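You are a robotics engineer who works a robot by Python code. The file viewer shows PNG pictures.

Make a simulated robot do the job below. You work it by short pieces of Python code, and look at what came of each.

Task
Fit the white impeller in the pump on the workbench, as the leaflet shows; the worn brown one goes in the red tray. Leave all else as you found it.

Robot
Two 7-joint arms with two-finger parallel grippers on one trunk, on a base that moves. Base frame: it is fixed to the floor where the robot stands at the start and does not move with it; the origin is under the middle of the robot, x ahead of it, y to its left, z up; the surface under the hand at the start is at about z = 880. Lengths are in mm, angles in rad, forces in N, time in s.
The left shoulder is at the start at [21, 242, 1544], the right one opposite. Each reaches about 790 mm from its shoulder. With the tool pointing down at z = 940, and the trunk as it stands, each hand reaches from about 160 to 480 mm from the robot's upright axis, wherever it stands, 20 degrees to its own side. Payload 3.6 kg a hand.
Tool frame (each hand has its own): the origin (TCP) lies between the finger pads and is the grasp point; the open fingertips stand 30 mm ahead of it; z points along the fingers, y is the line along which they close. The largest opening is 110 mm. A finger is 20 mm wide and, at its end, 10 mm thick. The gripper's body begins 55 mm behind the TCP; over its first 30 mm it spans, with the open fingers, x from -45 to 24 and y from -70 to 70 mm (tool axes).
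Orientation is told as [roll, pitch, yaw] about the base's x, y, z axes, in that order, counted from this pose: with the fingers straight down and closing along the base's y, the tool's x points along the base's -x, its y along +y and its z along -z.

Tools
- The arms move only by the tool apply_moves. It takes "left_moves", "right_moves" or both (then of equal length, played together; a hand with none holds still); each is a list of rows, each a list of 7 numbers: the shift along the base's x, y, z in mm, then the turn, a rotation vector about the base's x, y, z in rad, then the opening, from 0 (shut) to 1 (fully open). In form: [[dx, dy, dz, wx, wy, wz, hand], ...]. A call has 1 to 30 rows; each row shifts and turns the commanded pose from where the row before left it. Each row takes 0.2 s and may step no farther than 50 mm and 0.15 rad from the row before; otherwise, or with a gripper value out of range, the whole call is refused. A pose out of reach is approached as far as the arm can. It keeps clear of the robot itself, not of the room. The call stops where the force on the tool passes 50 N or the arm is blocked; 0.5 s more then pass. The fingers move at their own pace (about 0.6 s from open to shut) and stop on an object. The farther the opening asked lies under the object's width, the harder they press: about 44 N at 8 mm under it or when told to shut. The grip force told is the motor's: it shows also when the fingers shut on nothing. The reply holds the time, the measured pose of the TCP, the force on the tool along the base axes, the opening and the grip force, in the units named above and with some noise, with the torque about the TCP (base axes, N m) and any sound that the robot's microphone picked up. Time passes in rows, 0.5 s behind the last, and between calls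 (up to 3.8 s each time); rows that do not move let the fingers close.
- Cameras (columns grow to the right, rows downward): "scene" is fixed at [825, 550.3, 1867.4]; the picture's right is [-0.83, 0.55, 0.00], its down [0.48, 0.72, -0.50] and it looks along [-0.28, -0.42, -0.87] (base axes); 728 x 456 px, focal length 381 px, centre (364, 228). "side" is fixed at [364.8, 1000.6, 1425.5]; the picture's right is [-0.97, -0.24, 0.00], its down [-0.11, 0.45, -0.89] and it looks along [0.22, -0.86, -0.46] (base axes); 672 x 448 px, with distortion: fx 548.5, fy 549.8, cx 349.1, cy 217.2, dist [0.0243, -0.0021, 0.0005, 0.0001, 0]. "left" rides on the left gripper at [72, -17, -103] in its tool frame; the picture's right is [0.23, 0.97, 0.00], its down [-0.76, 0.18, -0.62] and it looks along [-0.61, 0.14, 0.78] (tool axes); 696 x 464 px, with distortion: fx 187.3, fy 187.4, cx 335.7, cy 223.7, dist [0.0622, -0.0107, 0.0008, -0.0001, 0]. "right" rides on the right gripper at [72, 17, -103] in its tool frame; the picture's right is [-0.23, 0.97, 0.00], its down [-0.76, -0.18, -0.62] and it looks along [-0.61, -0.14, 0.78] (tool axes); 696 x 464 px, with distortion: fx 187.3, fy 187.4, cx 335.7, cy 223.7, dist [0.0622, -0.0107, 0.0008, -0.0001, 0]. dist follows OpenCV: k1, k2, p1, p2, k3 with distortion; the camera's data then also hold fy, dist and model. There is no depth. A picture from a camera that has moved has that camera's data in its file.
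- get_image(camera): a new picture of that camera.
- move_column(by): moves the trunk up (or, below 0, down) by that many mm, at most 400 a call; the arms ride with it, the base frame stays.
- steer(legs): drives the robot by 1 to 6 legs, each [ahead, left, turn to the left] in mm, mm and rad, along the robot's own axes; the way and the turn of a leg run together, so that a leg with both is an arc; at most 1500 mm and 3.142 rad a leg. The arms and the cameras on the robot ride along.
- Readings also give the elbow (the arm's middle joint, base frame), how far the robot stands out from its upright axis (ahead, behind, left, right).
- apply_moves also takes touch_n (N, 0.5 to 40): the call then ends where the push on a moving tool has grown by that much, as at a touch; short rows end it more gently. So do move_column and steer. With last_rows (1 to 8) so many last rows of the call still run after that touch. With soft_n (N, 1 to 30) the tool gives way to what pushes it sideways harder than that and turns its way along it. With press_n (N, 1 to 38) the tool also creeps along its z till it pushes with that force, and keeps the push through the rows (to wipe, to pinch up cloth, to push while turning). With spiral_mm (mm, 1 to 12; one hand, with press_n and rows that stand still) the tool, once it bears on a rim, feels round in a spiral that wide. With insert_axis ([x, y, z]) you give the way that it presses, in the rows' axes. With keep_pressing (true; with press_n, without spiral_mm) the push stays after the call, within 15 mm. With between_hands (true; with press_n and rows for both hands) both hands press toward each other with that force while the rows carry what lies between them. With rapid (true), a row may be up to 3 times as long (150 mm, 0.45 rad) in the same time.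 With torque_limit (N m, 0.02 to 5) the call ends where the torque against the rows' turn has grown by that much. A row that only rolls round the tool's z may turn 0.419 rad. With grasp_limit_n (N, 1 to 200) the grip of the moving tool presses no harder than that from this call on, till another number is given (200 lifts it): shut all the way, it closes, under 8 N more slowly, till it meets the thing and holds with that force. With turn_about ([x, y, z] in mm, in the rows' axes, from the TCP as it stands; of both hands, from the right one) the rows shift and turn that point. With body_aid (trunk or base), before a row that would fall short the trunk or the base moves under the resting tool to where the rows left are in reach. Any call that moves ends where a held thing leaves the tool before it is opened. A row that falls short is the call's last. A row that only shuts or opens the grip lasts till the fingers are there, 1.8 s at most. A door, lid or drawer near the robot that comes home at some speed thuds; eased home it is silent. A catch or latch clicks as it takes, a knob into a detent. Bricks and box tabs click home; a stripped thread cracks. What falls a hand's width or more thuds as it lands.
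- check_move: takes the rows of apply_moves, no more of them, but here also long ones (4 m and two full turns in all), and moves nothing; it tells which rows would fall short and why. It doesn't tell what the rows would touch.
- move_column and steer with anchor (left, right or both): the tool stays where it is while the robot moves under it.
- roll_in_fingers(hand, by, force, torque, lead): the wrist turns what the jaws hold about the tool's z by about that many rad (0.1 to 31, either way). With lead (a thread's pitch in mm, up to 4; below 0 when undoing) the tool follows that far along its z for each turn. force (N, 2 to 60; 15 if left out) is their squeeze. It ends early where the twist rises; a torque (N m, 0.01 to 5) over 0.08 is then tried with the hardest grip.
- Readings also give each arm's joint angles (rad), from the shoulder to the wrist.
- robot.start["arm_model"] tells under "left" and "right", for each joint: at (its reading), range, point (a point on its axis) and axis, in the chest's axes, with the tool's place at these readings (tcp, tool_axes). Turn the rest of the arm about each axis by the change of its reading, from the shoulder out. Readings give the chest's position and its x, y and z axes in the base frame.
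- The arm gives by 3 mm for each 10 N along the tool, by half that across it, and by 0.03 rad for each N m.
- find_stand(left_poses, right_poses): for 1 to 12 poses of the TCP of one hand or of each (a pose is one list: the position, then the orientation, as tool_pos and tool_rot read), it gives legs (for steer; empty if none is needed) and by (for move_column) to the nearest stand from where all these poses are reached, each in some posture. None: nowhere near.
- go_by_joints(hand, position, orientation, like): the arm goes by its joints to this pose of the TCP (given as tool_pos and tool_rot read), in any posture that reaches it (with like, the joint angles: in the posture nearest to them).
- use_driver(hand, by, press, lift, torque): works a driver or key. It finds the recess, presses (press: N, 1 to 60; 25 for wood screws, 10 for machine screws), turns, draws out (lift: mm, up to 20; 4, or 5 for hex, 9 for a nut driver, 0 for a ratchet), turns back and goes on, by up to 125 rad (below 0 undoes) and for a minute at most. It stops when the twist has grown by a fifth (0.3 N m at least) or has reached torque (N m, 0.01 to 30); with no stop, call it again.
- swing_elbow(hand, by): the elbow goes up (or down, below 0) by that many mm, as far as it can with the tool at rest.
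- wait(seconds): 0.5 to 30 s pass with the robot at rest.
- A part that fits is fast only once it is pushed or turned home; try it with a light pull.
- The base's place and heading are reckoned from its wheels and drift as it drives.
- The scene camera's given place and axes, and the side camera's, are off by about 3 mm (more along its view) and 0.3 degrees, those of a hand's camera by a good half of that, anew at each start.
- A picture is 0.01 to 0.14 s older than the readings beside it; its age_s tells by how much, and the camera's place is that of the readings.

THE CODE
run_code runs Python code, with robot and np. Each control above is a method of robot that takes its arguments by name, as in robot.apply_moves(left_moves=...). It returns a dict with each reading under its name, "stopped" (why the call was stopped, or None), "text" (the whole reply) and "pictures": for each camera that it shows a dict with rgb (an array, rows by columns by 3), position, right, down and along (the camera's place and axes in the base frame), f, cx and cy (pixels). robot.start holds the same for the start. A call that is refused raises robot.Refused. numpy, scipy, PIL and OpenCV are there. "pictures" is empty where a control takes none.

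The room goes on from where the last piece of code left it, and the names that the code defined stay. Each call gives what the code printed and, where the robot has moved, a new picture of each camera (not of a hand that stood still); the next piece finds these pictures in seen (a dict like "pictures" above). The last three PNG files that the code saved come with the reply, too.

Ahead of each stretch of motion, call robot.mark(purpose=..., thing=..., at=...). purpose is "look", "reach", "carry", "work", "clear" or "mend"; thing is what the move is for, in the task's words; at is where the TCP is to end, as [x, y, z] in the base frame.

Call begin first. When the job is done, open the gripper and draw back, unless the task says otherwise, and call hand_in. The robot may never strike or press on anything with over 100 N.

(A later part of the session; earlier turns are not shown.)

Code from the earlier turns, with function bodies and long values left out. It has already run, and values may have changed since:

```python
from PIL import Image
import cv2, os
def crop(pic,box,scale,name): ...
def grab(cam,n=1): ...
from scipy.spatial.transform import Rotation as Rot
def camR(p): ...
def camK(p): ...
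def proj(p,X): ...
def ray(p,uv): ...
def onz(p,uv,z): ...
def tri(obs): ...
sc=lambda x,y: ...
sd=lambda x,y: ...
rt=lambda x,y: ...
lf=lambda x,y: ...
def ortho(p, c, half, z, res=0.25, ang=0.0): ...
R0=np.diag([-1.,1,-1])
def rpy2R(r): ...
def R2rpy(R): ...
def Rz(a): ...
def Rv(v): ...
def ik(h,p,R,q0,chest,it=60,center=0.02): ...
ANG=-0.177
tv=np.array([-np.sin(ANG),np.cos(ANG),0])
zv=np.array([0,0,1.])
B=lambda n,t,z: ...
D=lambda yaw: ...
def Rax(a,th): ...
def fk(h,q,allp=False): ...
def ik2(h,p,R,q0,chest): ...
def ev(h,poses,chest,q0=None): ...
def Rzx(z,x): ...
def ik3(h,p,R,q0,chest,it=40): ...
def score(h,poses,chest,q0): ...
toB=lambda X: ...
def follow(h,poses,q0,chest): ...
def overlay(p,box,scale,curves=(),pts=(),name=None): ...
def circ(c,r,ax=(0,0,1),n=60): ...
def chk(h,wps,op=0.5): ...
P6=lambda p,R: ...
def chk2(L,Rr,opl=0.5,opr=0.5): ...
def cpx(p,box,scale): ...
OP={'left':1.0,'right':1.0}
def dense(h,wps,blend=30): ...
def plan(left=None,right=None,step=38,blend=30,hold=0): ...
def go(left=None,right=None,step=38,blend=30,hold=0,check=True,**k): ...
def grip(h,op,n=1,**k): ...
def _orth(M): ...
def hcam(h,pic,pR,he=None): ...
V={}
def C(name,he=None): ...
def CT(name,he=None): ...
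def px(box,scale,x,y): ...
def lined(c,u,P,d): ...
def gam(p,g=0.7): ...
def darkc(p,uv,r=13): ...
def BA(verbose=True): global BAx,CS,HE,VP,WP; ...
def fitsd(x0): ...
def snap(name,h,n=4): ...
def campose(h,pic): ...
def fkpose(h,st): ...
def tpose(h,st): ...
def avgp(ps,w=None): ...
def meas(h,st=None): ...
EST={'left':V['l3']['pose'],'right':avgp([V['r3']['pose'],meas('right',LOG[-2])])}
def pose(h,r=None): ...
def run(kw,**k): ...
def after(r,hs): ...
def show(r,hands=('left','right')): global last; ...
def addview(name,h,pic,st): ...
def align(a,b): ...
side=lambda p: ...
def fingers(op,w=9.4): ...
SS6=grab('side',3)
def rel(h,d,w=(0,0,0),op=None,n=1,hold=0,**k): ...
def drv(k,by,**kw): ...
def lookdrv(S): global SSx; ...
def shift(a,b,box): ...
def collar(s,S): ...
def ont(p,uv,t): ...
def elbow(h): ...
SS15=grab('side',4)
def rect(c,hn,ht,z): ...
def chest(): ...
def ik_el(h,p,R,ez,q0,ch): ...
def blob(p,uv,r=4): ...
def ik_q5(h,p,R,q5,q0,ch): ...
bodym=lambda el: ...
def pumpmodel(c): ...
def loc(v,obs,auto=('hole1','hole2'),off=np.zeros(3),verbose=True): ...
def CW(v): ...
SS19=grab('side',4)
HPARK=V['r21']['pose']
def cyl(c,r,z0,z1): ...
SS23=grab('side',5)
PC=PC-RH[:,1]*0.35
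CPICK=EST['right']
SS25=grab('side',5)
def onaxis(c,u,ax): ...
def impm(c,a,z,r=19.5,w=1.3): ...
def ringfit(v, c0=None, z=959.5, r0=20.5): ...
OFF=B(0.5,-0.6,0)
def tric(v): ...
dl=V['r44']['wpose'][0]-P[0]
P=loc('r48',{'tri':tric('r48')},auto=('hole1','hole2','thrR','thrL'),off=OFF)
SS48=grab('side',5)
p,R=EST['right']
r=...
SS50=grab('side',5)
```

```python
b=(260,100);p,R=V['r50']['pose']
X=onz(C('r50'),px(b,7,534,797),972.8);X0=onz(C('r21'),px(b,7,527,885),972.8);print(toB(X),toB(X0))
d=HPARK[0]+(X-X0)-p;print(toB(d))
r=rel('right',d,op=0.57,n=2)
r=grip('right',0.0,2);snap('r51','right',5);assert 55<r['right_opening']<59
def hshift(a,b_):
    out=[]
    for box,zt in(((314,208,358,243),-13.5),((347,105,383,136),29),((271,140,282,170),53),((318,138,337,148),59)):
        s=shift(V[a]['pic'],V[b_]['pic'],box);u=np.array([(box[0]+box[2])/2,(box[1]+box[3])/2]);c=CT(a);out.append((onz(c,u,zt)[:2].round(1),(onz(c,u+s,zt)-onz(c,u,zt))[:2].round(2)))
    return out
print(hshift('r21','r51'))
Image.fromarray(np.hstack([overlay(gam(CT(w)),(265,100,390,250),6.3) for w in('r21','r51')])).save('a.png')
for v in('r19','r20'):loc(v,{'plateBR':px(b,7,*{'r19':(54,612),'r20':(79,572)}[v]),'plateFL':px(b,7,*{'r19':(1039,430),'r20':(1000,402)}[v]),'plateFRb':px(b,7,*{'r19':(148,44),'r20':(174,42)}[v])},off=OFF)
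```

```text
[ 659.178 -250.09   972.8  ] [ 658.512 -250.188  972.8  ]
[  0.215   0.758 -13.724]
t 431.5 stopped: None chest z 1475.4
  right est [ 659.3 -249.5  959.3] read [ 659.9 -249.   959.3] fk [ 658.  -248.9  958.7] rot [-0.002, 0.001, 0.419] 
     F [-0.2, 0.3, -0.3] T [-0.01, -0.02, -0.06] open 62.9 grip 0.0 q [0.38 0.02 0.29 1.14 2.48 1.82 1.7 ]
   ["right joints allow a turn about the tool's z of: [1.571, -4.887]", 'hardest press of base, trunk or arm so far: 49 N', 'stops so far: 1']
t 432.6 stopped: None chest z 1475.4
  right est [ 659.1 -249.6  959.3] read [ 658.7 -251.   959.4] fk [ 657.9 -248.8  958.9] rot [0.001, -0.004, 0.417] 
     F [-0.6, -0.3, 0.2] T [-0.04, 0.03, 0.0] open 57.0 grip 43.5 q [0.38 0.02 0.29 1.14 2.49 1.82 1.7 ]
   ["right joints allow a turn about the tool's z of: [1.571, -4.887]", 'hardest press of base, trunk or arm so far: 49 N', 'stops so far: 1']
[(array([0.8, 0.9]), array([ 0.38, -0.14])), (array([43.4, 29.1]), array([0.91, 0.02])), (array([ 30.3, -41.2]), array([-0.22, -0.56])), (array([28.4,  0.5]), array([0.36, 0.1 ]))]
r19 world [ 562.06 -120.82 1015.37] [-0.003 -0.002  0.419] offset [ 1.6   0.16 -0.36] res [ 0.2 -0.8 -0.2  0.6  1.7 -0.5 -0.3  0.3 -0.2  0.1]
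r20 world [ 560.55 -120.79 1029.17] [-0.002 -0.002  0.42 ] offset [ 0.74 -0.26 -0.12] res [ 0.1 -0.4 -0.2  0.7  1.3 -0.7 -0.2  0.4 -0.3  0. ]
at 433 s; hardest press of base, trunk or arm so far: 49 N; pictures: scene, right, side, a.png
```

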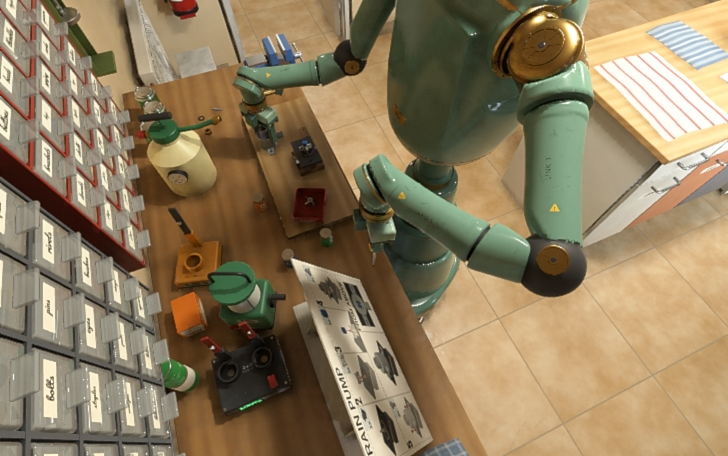

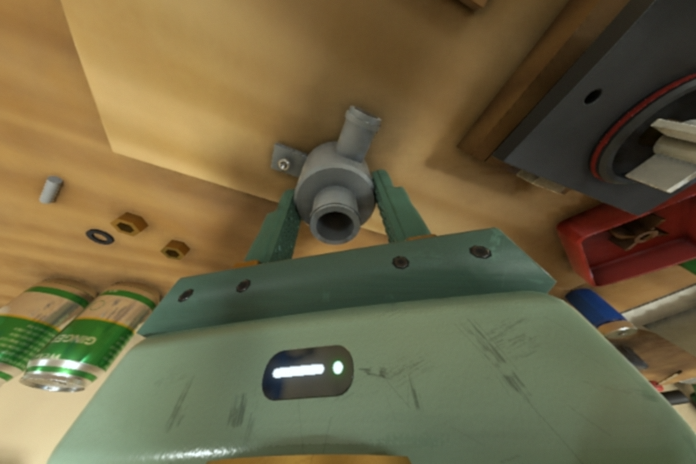

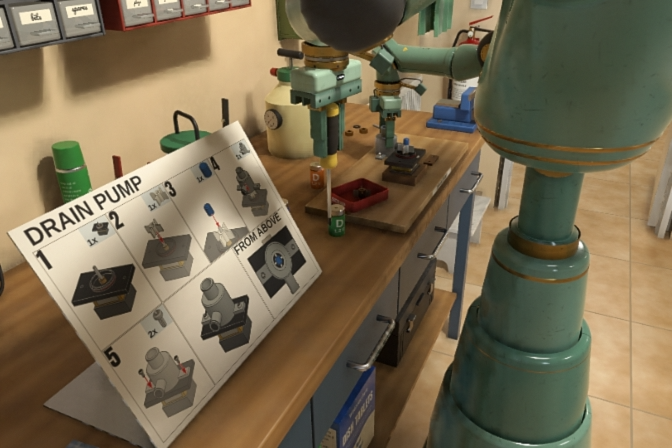

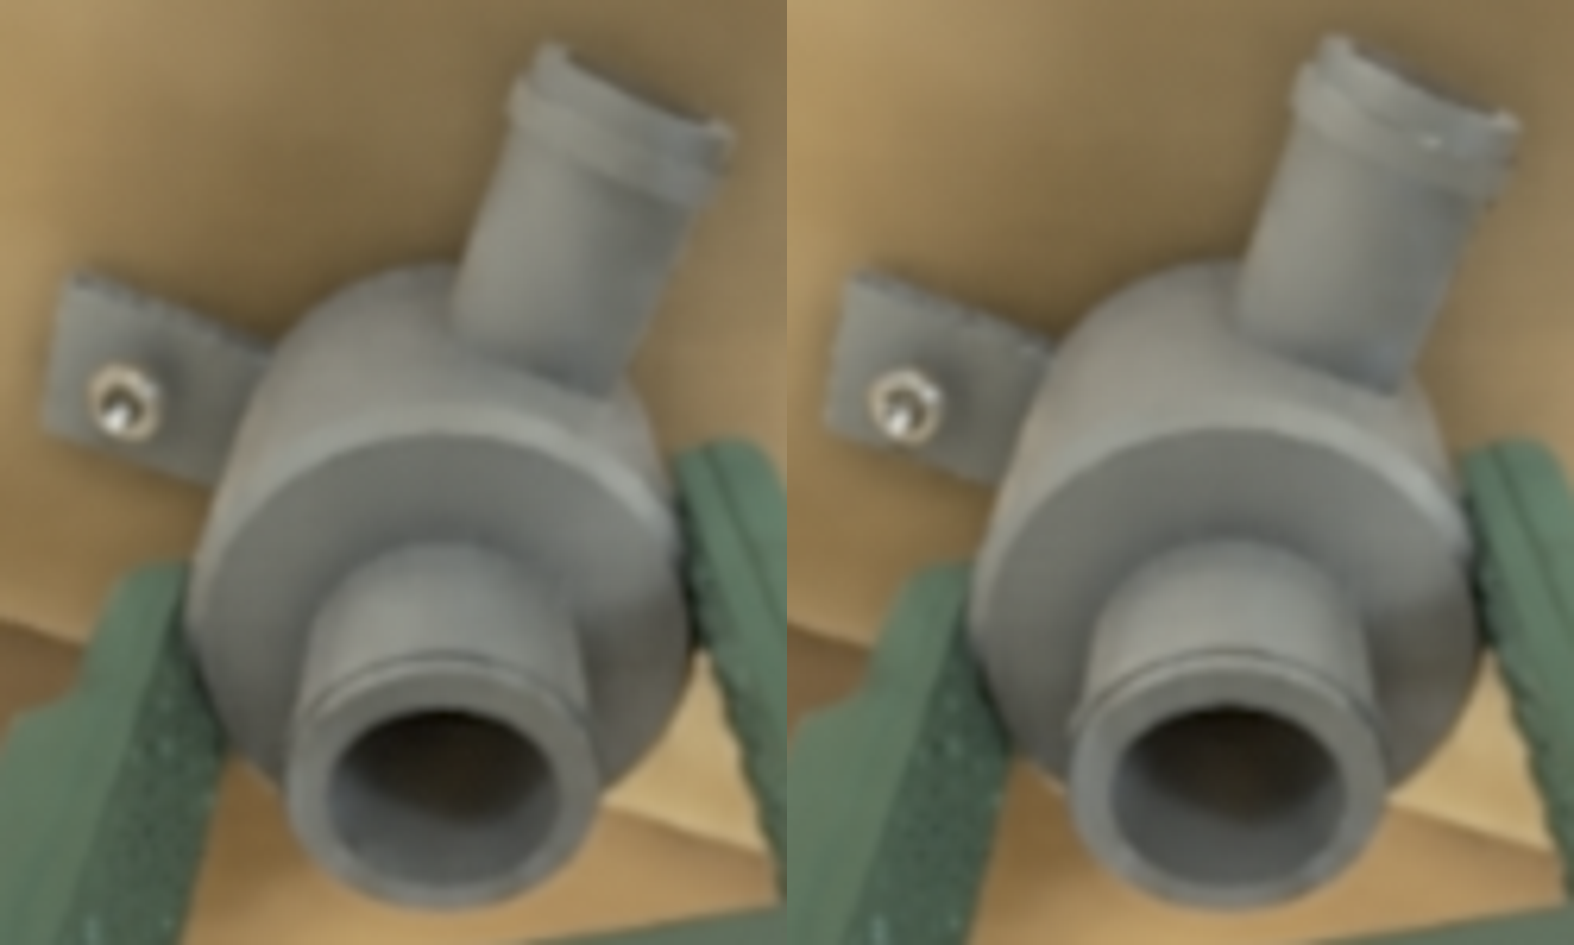

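```python
p,R=EST['right'];RHt=Rz(0.411)@R0;OFF=B(0.6,-0.2,0)
hc=onz(CT('r21'),px((260,100),7,527,885),-13.5)+[0.38,-0.1,0];print(hc)
HT=PC-RHt@(hc*[1,1,0])
robot.mark(purpose='carry',thing='pump housing',at=(HT+zv*1015.5).round(1).tolist())
r=go(right=[(p*[1,1,0]+zv*1082,R),(HT-OFF+zv*1086,RHt),(HT-OFF+zv*1046,RHt)],step=22,blend=14,hold=1)
snap('r52','right',5);SS52=grab('side',5)
crop(gam(C('r52')),(260,90,420,250),7,'b.png');crop(gam(side(SS52)),(375,105,440,180),13,'c.png');print(elbow('right'))
```

```text
[  0.984   0.056 -13.5  ]
t 436.2 stopped: None chest z 1475.3
  right est [ 561.7 -121.  1046.6] read [ 561.9 -120.9 1046.8] fk [ 561.4 -120.9 1046.8] rot [0.003, -0.006, 0.418] 
     F [-0.1, -0.2, -1.0] T [0.02, 0.0, -0.03] open 57.0 grip 43.8 q [ 0.05  0.   -0.12  1.88  2.18  2.48  1.7 ]
   ["right joints allow a turn about the tool's z of: [0.175, -5.411]", 'hardest press of base, trunk or arm so far: 49 N', 'stops so far: 1']
[  66. -239. -310.]
at 436 s; hardest press of base, trunk or arm so far: 49 N; pictures: scene, right, side, b.png, c.png
```

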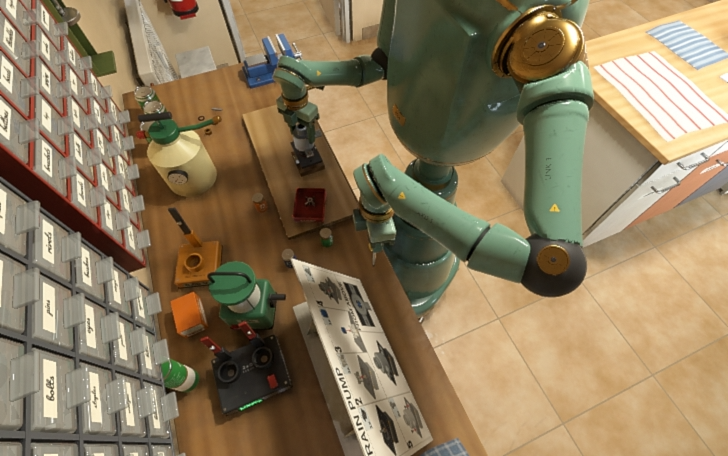

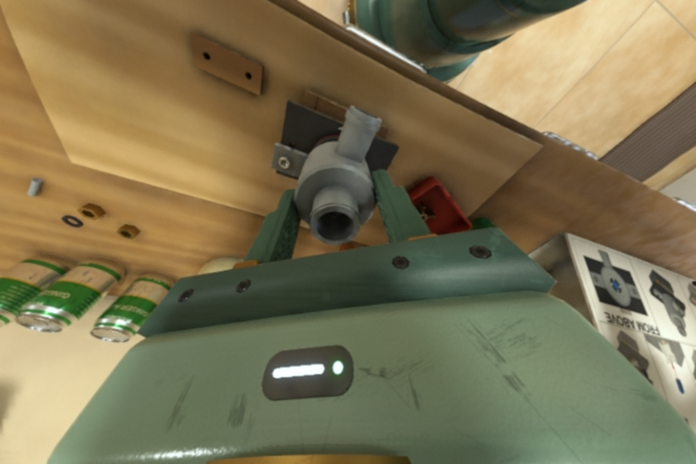

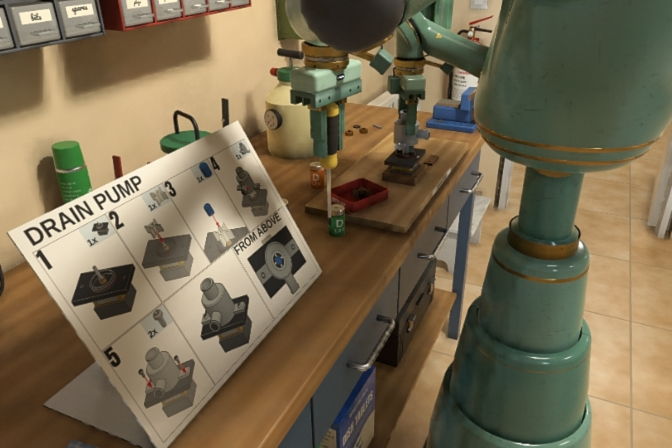

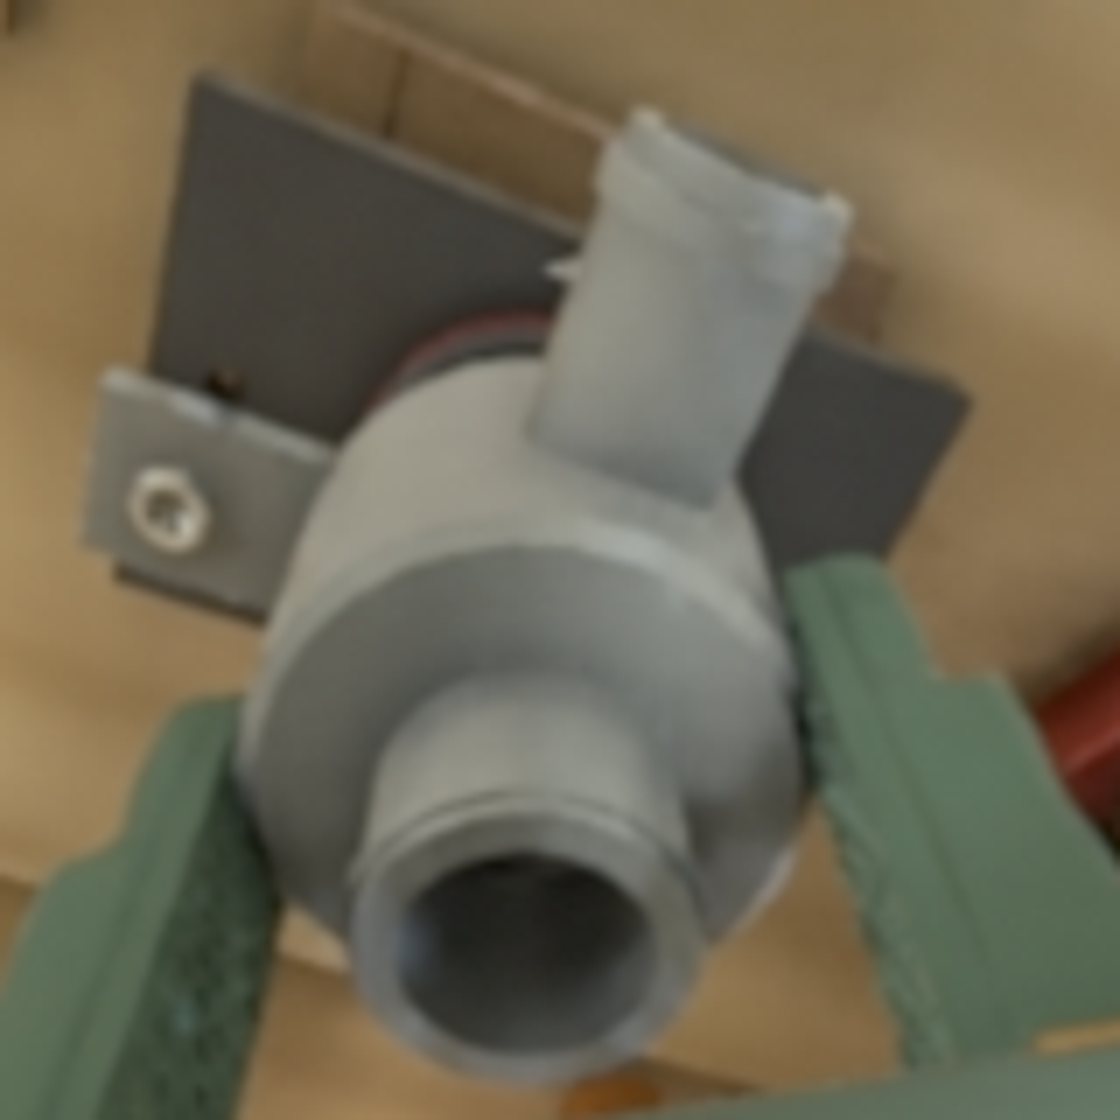

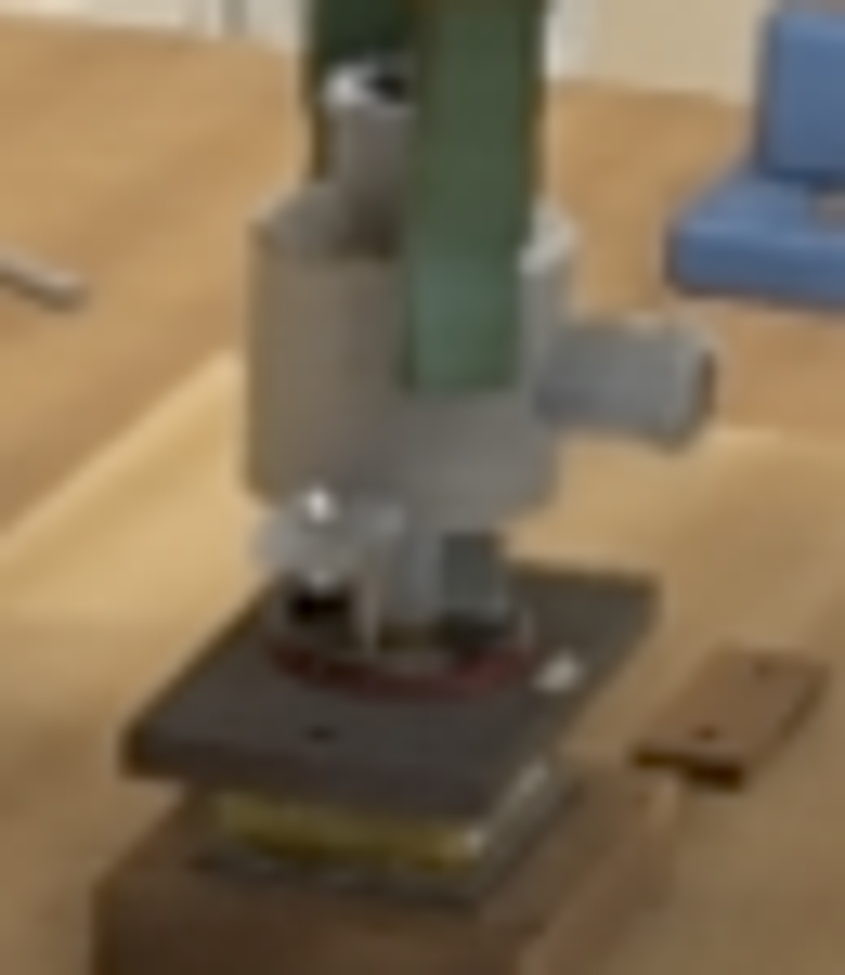

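```python
b=(260,90)
P=loc('r52',{'plateBR':px(b,7,109,579),'plateFL':px(b,7,975,398),'plateFRb':px(b,7,203,67),'thrR':px(b,7,226,385)},off=OFF)
sc_t=onz(CT('r52'),px(b,7,168,508),51.5);print('screw tool',sc_t,'world',toB(P[0]+P[1]@sc_t),'thr',toB(WP['thrR']),'centre',toB(P[0]+P[1]@(hc*[1,1,0]+[0,0,59])),toB(PC))
e1=onz(CT('r52'),px(b,7,82,542),53.2);e2=onz(CT('r52'),px(b,7,266,608),53.2);ed=toB(P[1]@(e2-e1));print('ear edge angle',np.arctan2(-ed[0],ed[1]))
print(hshift('r51','r52'))
d=HT+zv*1025.5-P[0];w=Rot.from_matrix(RHt@P[1].T).as_rotvec();print(toB(d),w)
assert np.linalg.norm(d[:2])<3
r=run({'right_moves':[[float(x) for x in [d[0],d[1],-4,*w,0]]]+[[0,0,float(d[2]+4)/3,0,0,0,0]]*3},touch_n=5)
snap('r53','right',5);crop(gam(C('r53')),(260,100,420,255),7,'b.png')
```

```text
r52 world [ 563.12 -120.77 1046.74] [ 0.    -0.003  0.416] offset [ 1.24  0.3  -0.04] res [ 0.4 -0.7 -0.2  2.   1.2 -0.3  0.4 -0.4 -0.9  0.3 -0.9  0.3]
screw tool [ 24.114 -37.48   51.5  ] world [ 564.233 -165.225  995.154] thr [ 561.393 -165.507  956.2  ] centre [ 562.434 -121.159  987.734] [ 561.628 -122.115    0.   ]
ear edge angle -0.011674770351274216
[(array([0.8, 0.9]), array([-0.15, -0.07])), (array([43.4, 29.1]), array([ 0.14, -0.02])), (array([ 30.3, -41.2]), array([1.6 , 0.77])), (array([28.4,  0.5]), array([0.4 , 1.05]))]
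[ -0.645  -0.847 -21.237] [-0.001  0.003 -0.006]
t 437.6 stopped: None chest z 1475.5
  right est [ 561.3 -121.9 1025.3] read [ 563.  -122.3 1025.1] fk [ 560.9 -122.1 1025. ] rot [-0.004, 0.003, 0.409] 
     F [0.4, 0.3, -0.3] T [0.02, -0.01, 0.0] open 57.0 grip 44.0 q [ 0.03 -0.04 -0.09  1.82  2.23  2.34  1.76]
   ["right joints allow a turn about the tool's z of: [0.0, -5.411]", 'hardest press of base, trunk or arm so far: 49 N', 'stops so far: 1']
at 438 s; hardest press of base, trunk or arm so far: 49 N; pictures: scene, right, side, b.png
```

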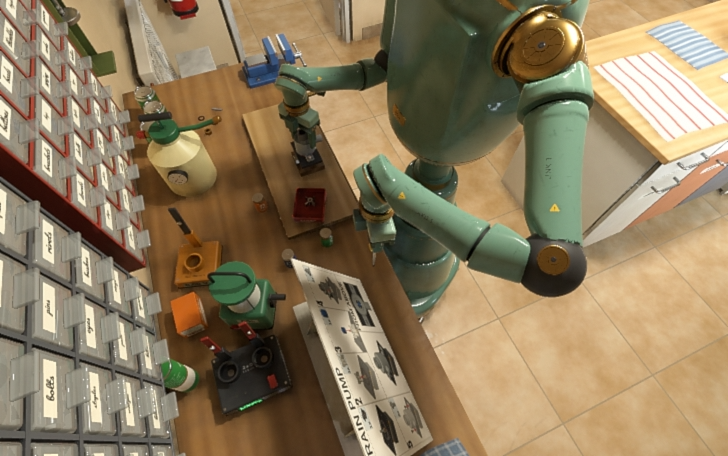

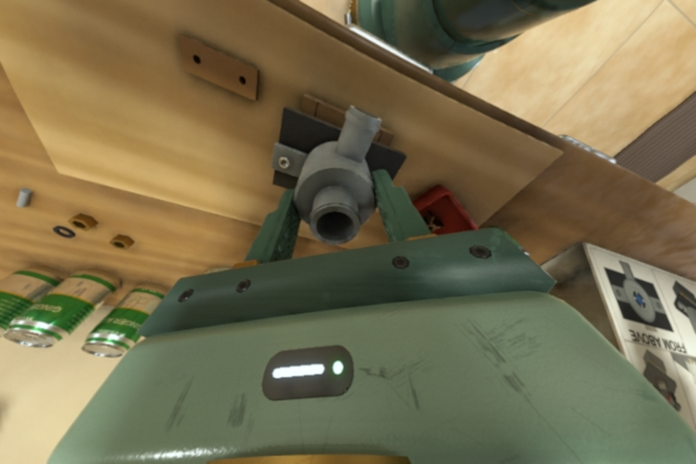

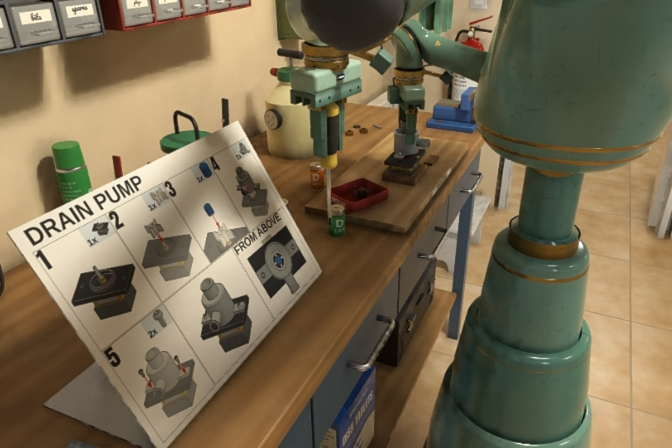

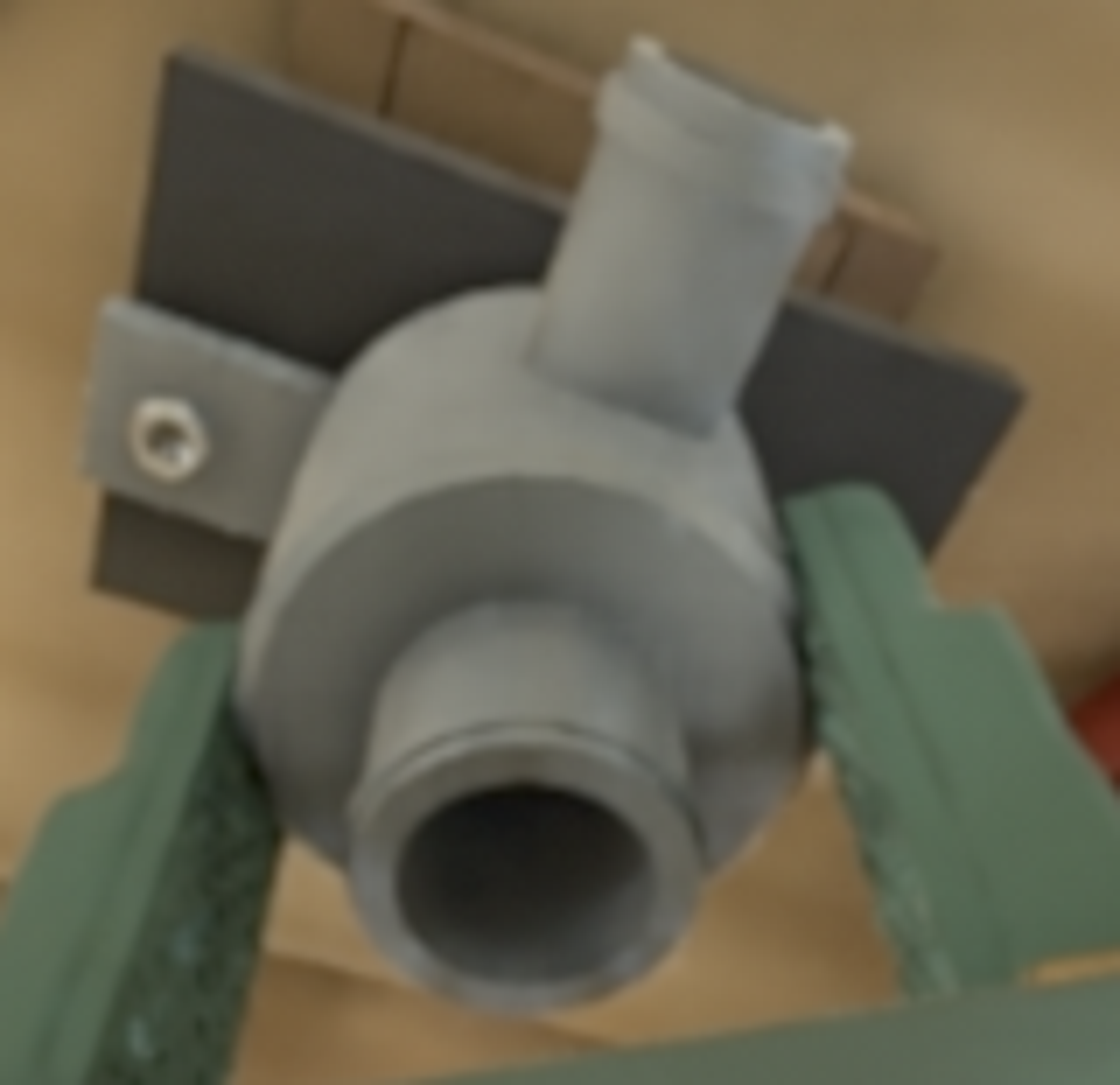

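```python
b=(260,100)
P=loc('r53',{'plateBR':px(b,7,88,587),'plateFL':px(b,7,1029,398),'plateFRb':px(b,7,177,44)},off=OFF)
feat={'r17':dict(earBR=(91,441),earFR=(112,277),screw=(168,406),inlet=(508,801),sp1=(612,30),sp2=(808,118)),
'r19':dict(earBR=(81,478),earFR=(106,305),screw=(157,443),inlet=(527,885),sp1=(640,52),sp2=(851,146)),
'r20':dict(earBR=(83,478),earFR=(106,305),screw=(167,440),inlet=(527,885),sp1=(640,52),sp2=(851,146)),
'r53':dict(earBR=(79,476),earFR=(101,305),screw=(168,438),inlet=(525,883),sp1=(633,42),sp2=(849,137))}
zz=dict(earBR=962.3,earFR=962.3,screw=964.8,inlet=1029,sp1=984,sp2=984)
for v,f in feat.items():
    lift=0 if v in('r17','r19') else V[v]['wpose'][0][2]-1015.4
    print(v,{k:toB(onz(CW(v),px(b,7,*u),zz[k]+lift+(3.5 if k=='screw' and lift==0 else 0)))[:2].round(1).tolist() for k,u in f.items()})
```

```text
r53 world [ 562.42 -122.72 1025.51] [-0.002  0.002  0.409] offset [ 1.06 -0.55  0.25] res [ 0.6 -1.  -0.1  1.   2.4 -0.8 -0.6  0.3 -0.6  0.2]
r17 {'earBR': [573.0, -174.9], 'earFR': [552.4, -175.6], 'screw': [562.4, -165.9], 'inlet': [561.2, -121.7], 'sp1': [506.8, -132.4], 'sp2': [506.5, -112.1]}
r19 {'earBR': [572.7, -174.4], 'earFR': [551.8, -174.7], 'screw': [562.3, -165.9], 'inlet': [561.3, -121.0], 'sp1': [506.9, -131.7], 'sp2': [506.7, -111.4]}
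r20 {'earBR': [571.2, -174.1], 'earFR': [550.3, -174.7], 'screw': [561.7, -165.3], 'inlet': [559.8, -121.0], 'sp1': [505.4, -131.7], 'sp2': [505.1, -111.4]}
r53 {'earBR': [572.2, -176.7], 'earFR': [551.7, -177.1], 'screw': [562.7, -167.3], 'inlet': [561.6, -123.2], 'sp1': [506.6, -133.9], 'sp2': [506.5, -113.3]}
at 438 s; hardest press of base, trunk or arm so far: 49 N; pictures: none, as the robot has not moved
```

```python
robot.mark(purpose='work',thing='pump housing',at=(HT+zv*1015.5).round(1).tolist())
dl=B(-0.1,1.4,0)
r=run({'right_moves':[[float(dl[0]),float(dl[1]),-1.0,0,0,0,0.0]]+[[0,0,-1.6,0,0,0,0.0]]*6},touch_n=6)
print(r['right_tool_pos'])
if r['right_tool_pos'][2]<1018.5:
    r=grip('right',0.0,4,press_n=12)
snap('r54','right',5);SS54=grab('side',5)
Image.fromarray(np.hstack([overlay(gam(CT(w)),(262,100,412,250),5.3) for w in('r19','r54')])).save('a.png')
Image.fromarray(np.hstack([overlay(gam(side(s)),(375,115,440,180),12) for s in (SS19,SS54)])).save('c.png');print(shift(SS19,SS54,(392,120,430,162)),elbow('right'))
crop(gam(C('r54')),(260,100,420,255),7,'b.png')
```

```text
t 439.4 stopped: None chest z 1475.5
  right est [ 561.2 -120.4 1014.6] read [ 562.9 -119.7 1014.2] fk [ 559.9 -120.5 1014.3] rot [-0.004, 0.003, 0.409] 
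     F [0.0, -0.7, -0.7] T [0.0, 0.0, 0.02] open 57.0 grip 43.8 q [ 0.02 -0.06 -0.07  1.79  2.24  2.28  1.78]
   ["right joints allow a turn about the tool's z of: [0.0, -5.411]", 'hardest press of base, trunk or arm so far: 49 N', 'stops so far: 1']
[533.0, -216.9, 1014.2]
t 440.4 stopped: None chest z 1475.8
  right est [ 562.3 -120.  1014.3] read [ 563.1 -119.7 1014. ] fk [ 561.5 -120.2 1014.6] rot [-0.004, 0.001, 0.409] 
     F [-0.7, -1.3, 12.2] T [0.0, 0.12, -0.01] open 57.0 grip 44.1 q [ 0.02 -0.07 -0.06  1.79  2.25  2.27  1.78]
   ["right joints allow a turn about the tool's z of: [0.0, -5.411]", 'hardest press of base, trunk or arm so far: 49 N', 'stops so far: 1']
[-0.063 -0.052] [  55. -222. -310.]
at 440 s; hardest press of base, trunk or arm so far: 49 N; pictures: scene, right, side, a.png, c.png, b.png
```

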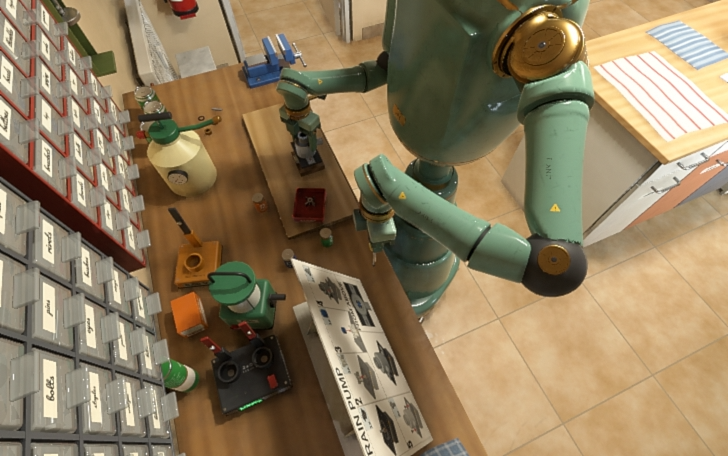

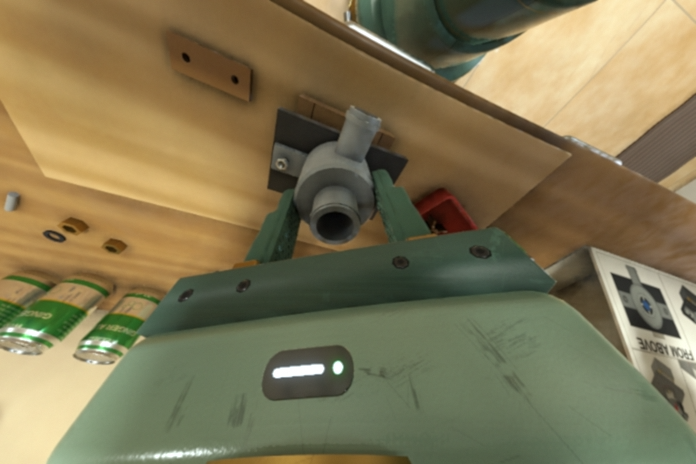

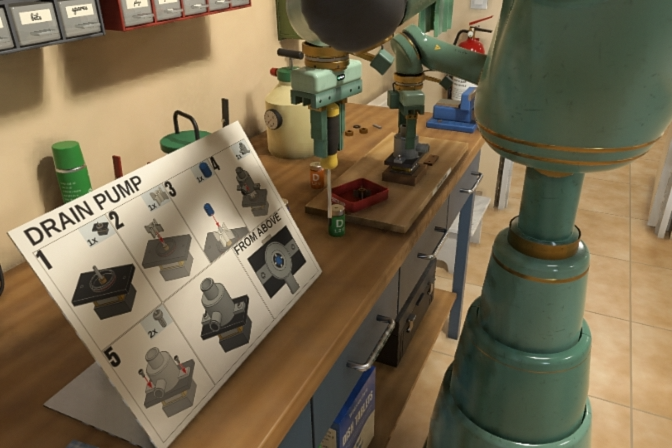

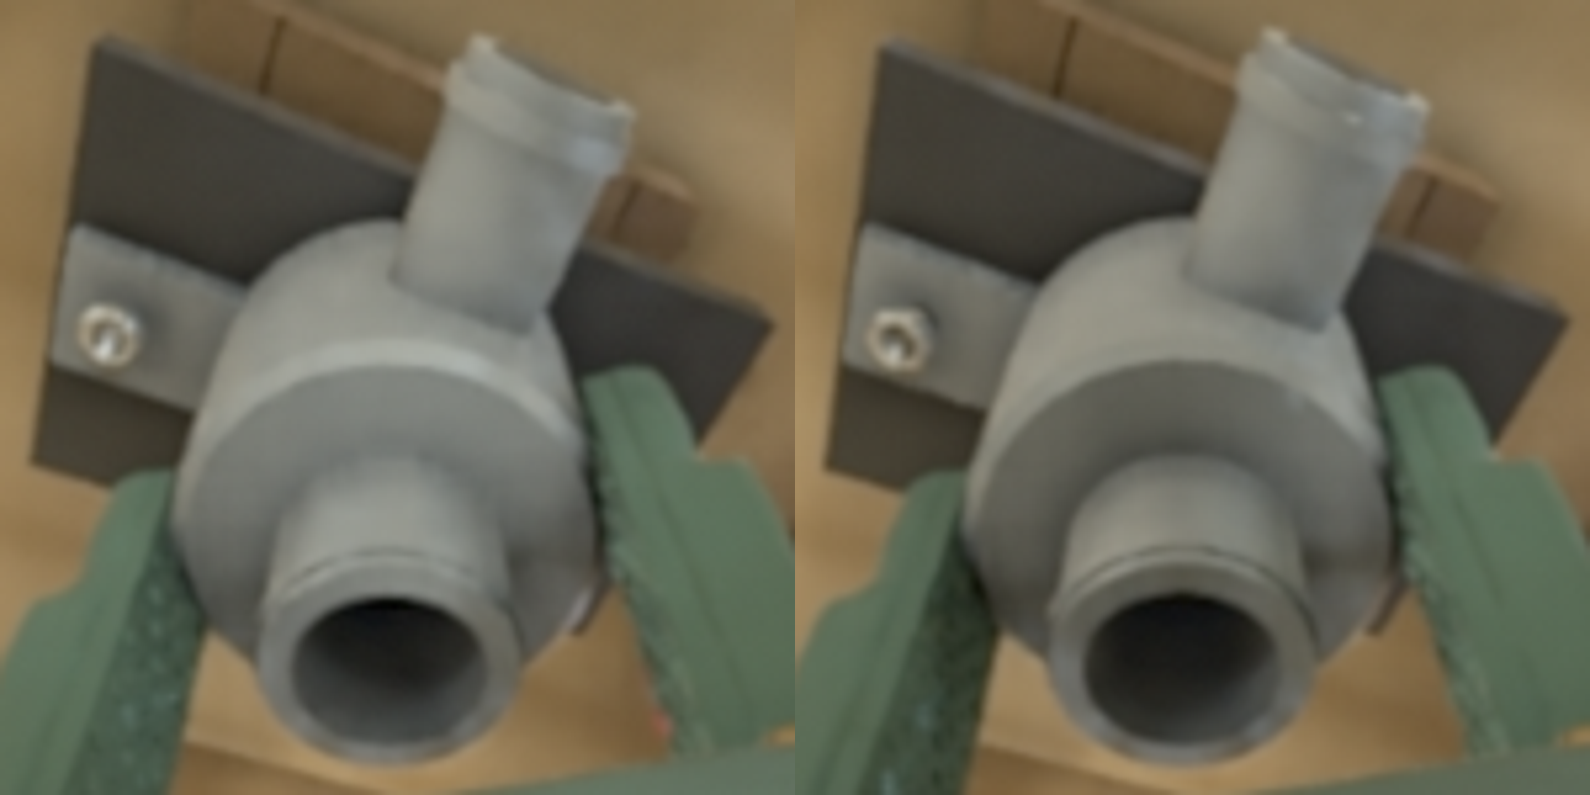

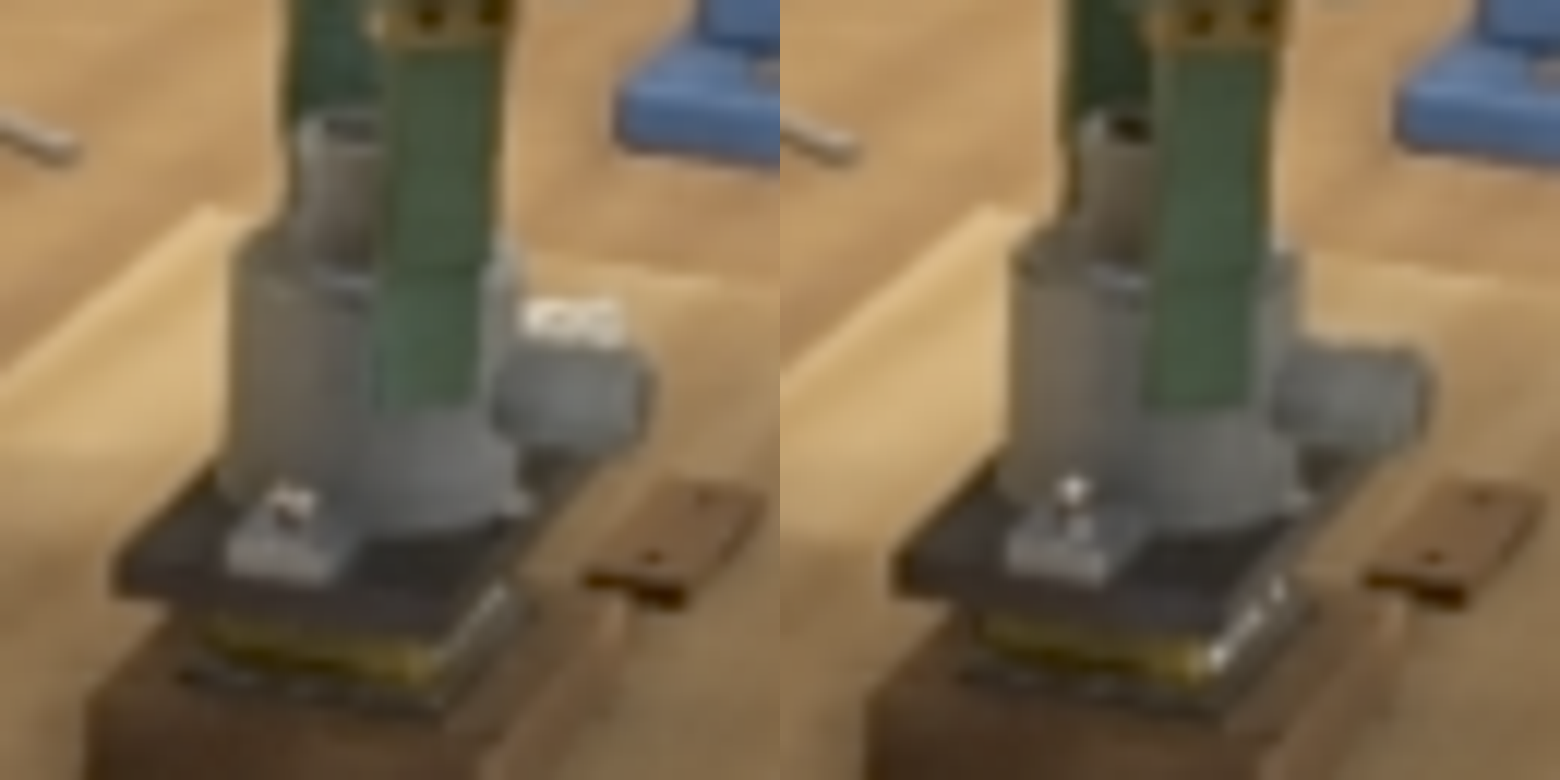

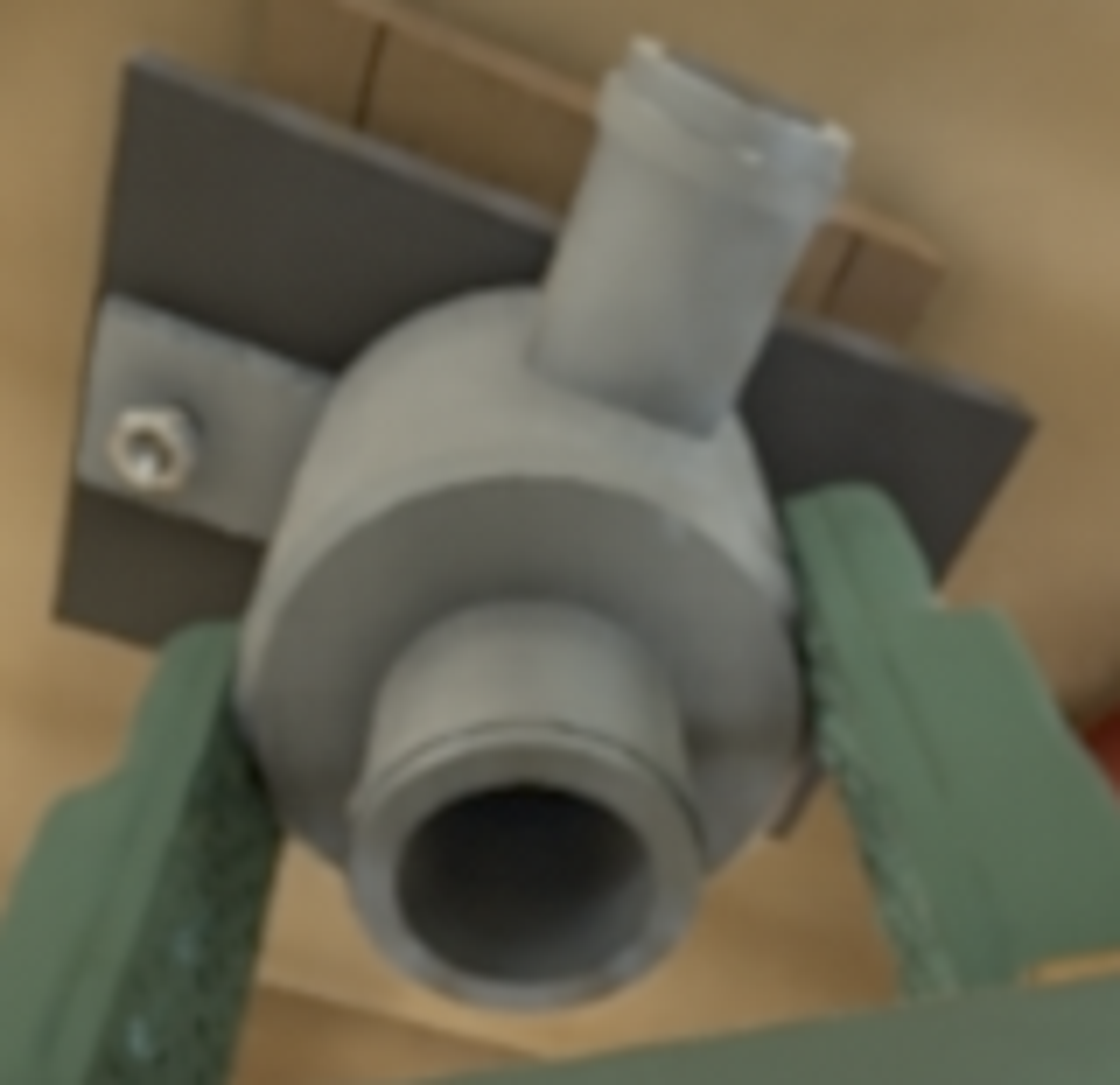

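```python
P=loc('r54',{'plateBR':px(b,7,52,617),'plateFL':px(b,7,1041,423),'plateFRb':px(b,7,137,50)},off=OFF)
f=dict(earBR=(79,477),earFR=(101,305),screw=(149,449),inlet=(525,883),sp1=(633,42),sp2=(849,137))
print({k:toB(onz(CW('r54'),px(b,7,*u),zz[k]+(4.5 if k=='screw' else 0)))[:2].round(1).tolist() for k,u in f.items()})
ims=[ortho(gam(CS['r2'],0.6),WP['thrR'],15,962.3,0.06,ANG)]+[ortho(gam(CW(v),0.6),WP['thrR'],15,962.3,0.06,ANG) for v in('r17','r54')]
ims2=[ortho(gam(CS['r3'],0.6),WP['thrR'],15,962.3,0.06,ANG),ortho(gam(CW('r38') if 'wpose' in V['r38'] else C('r38'),0.6),WP['thrR'],15,956.2,0.06,ANG),ortho(gam(C('r38'),0.6),HPARK[0]+tv*44,15,906,0.06,ANG)]
for im in ims+ims2:cv2.drawMarker(im,(250,250),(255,0,0),cv2.MARKER_CROSS,20,1)
Image.fromarray(np.vstack([np.hstack(ims),np.hstack(ims2)])).save('a.png')
Image.fromarray(np.hstack([overlay(gam(side(s)),(390,148,410,168),20) for s in (SS6,SS15,SS19,SS54)])).save('c.png')
```

```text
r54 world [ 562.34 -120.39 1014.57] [-0.005  0.002  0.407] offset [ 0.28 -0.27 -0.09] res [ 0.4 -0.7 -0.2  1.   2.4 -0.8 -0.4  0.5 -0.5  0. ]
{'earBR': [571.9, -174.4], 'earFR': [551.3, -174.8], 'screw': [562.3, -166.2], 'inlet': [560.9, -121.0], 'sp1': [506.5, -131.6], 'sp2': [506.4, -111.1]}
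at 440 s; hardest press of base, trunk or arm so far: 49 N; pictures: a.png, c.png
```

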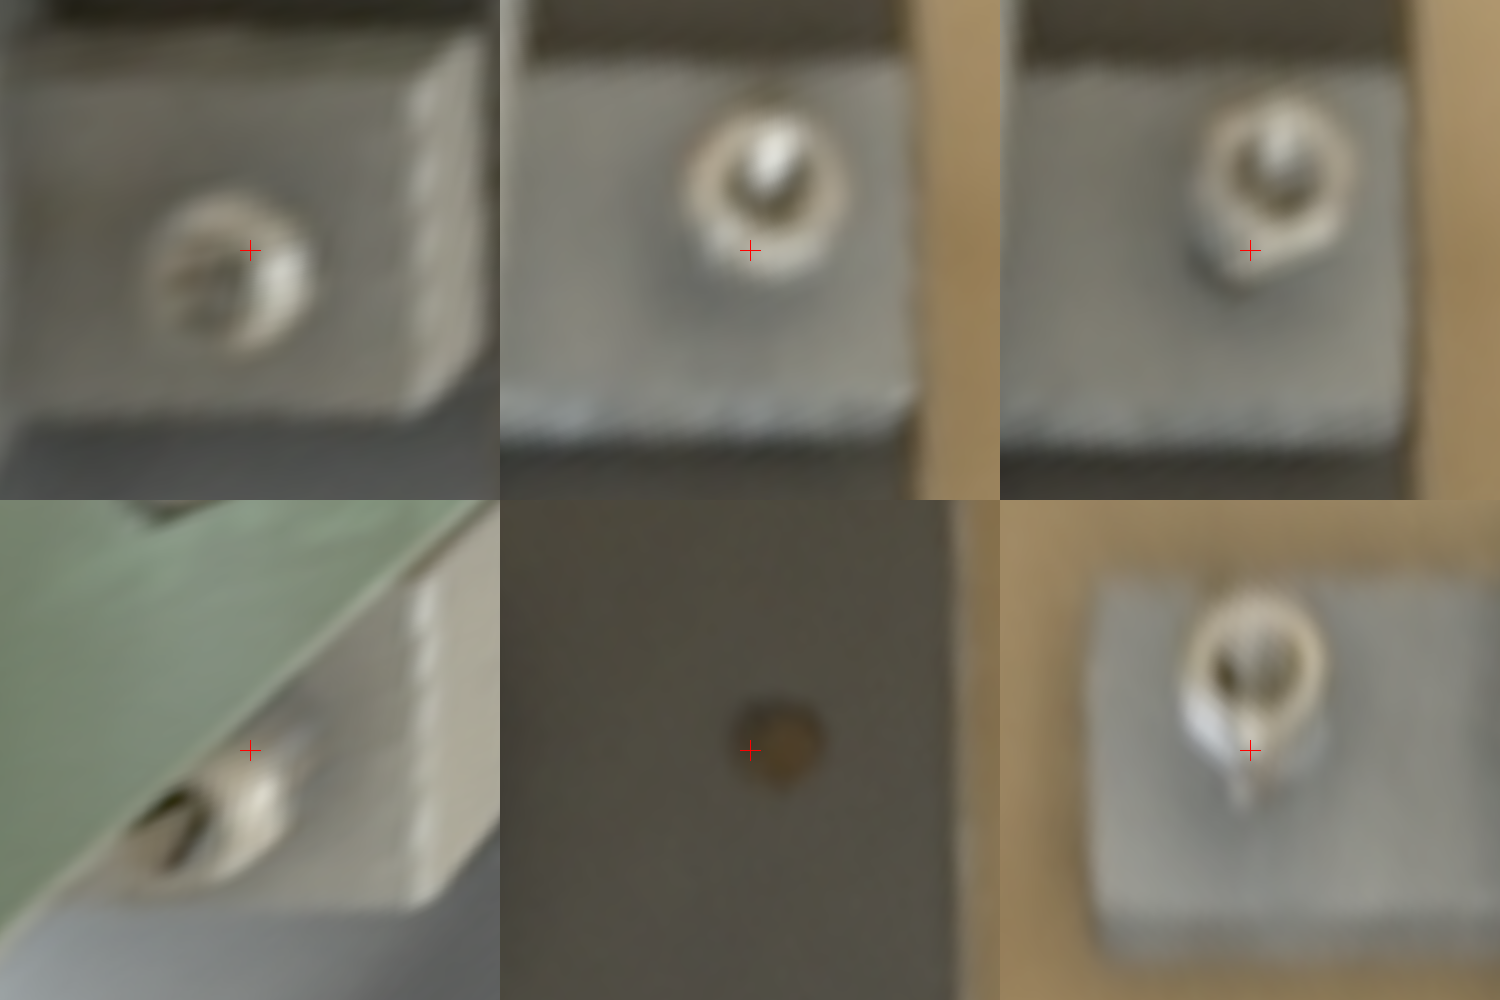

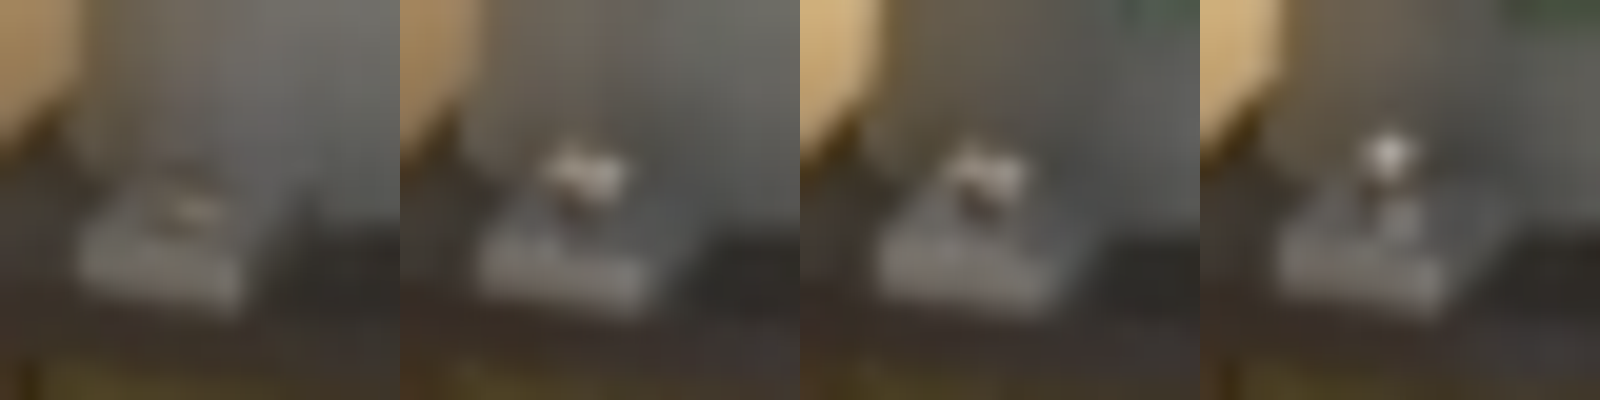

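```python
import inspect
print(toB(EST['right'][0]), toB(EST['left'][0]), OP)
print(last['text'])
```

```text
[ 562.271 -119.987 1014.313] [ 534.874  337.625 1155.192] {'left': 0.0, 'right': 0.0}
time: 440.4
left_tool_pos: [586.3, 238.9, 1154.1]
left_tool_rot: [0.001, -0.005, -0.38]
left_ft_force: [0.9, 0.1, -0.8]
left_mean force: [0.44, -0.04, -0.99]
left_torque: [0.02, 0.02, -0.02]
left_opening: 28.7
left_grip_force: 44.2
left_joint angles: [0.916, 1.07, -1.292, 2.218, 1.705, -1.819, 1.484]
left_elbow: [479.3, 504.7, 1374.6]
right_tool_pos: [533.2, -217.0, 1014.0]
right_tool_rot: [-0.004, 0.001, 0.409]
right_ft_force: [-0.7, -1.3, 12.2]
right_mean force: [-0.42, -1.79, 9.82]
right_torque: [0.0, 0.12, -0.01]
right_opening: 57.0
right_grip_force: 44.1
right_joint angles: [0.021, -0.068, -0.065, 1.791, 2.246, 2.272, 1.782]
right_elbow: [245.8, -185.6, 1165.5]
right joints allow a turn about the tool's z of: [0.0, -5.411]
trunk travel left (down, up): [-588.0, 175.0]
robot x, y, heading: [231.4, 44.4, -0.175]
stands out: [401.0, 297.0, 570.0, 298.0]
chest position: [233.1, 42.1, 1475.8]
chest axes: [[0.9845, -0.175, -0.0084], [0.175, 0.9846, -0.0004], [0.0083, -0.0011, 1.0]]
hardest press of base, trunk or arm so far: 49 N
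stops so far: 1
at 440 s; hardest press of base, trunk or arm so far: 49 N; pictures: none, as the robot has not moved
```

```python
snap('r55','right');S55=grab('side',5);Sc55=grab('scene',5)
Image.fromarray(gam(V['r55']['pic'])['rgb']).resize((1392,928),Image.BICUBIC).save('a.png')
a=np.array(crop(gam(S55),(370,100,450,180),10,'t.png'));b=np.array(crop(gam(SS6),(370,100,450,180),10,'t.png'))
Image.fromarray(np.hstack([a,b])).save('b.png')
crop(Sc55,(0,0,728,456),2,'c.png')
```

```text
at 440 s; hardest press of base, trunk or arm so far: 49 N; pictures: t.png, b.png, c.png
```

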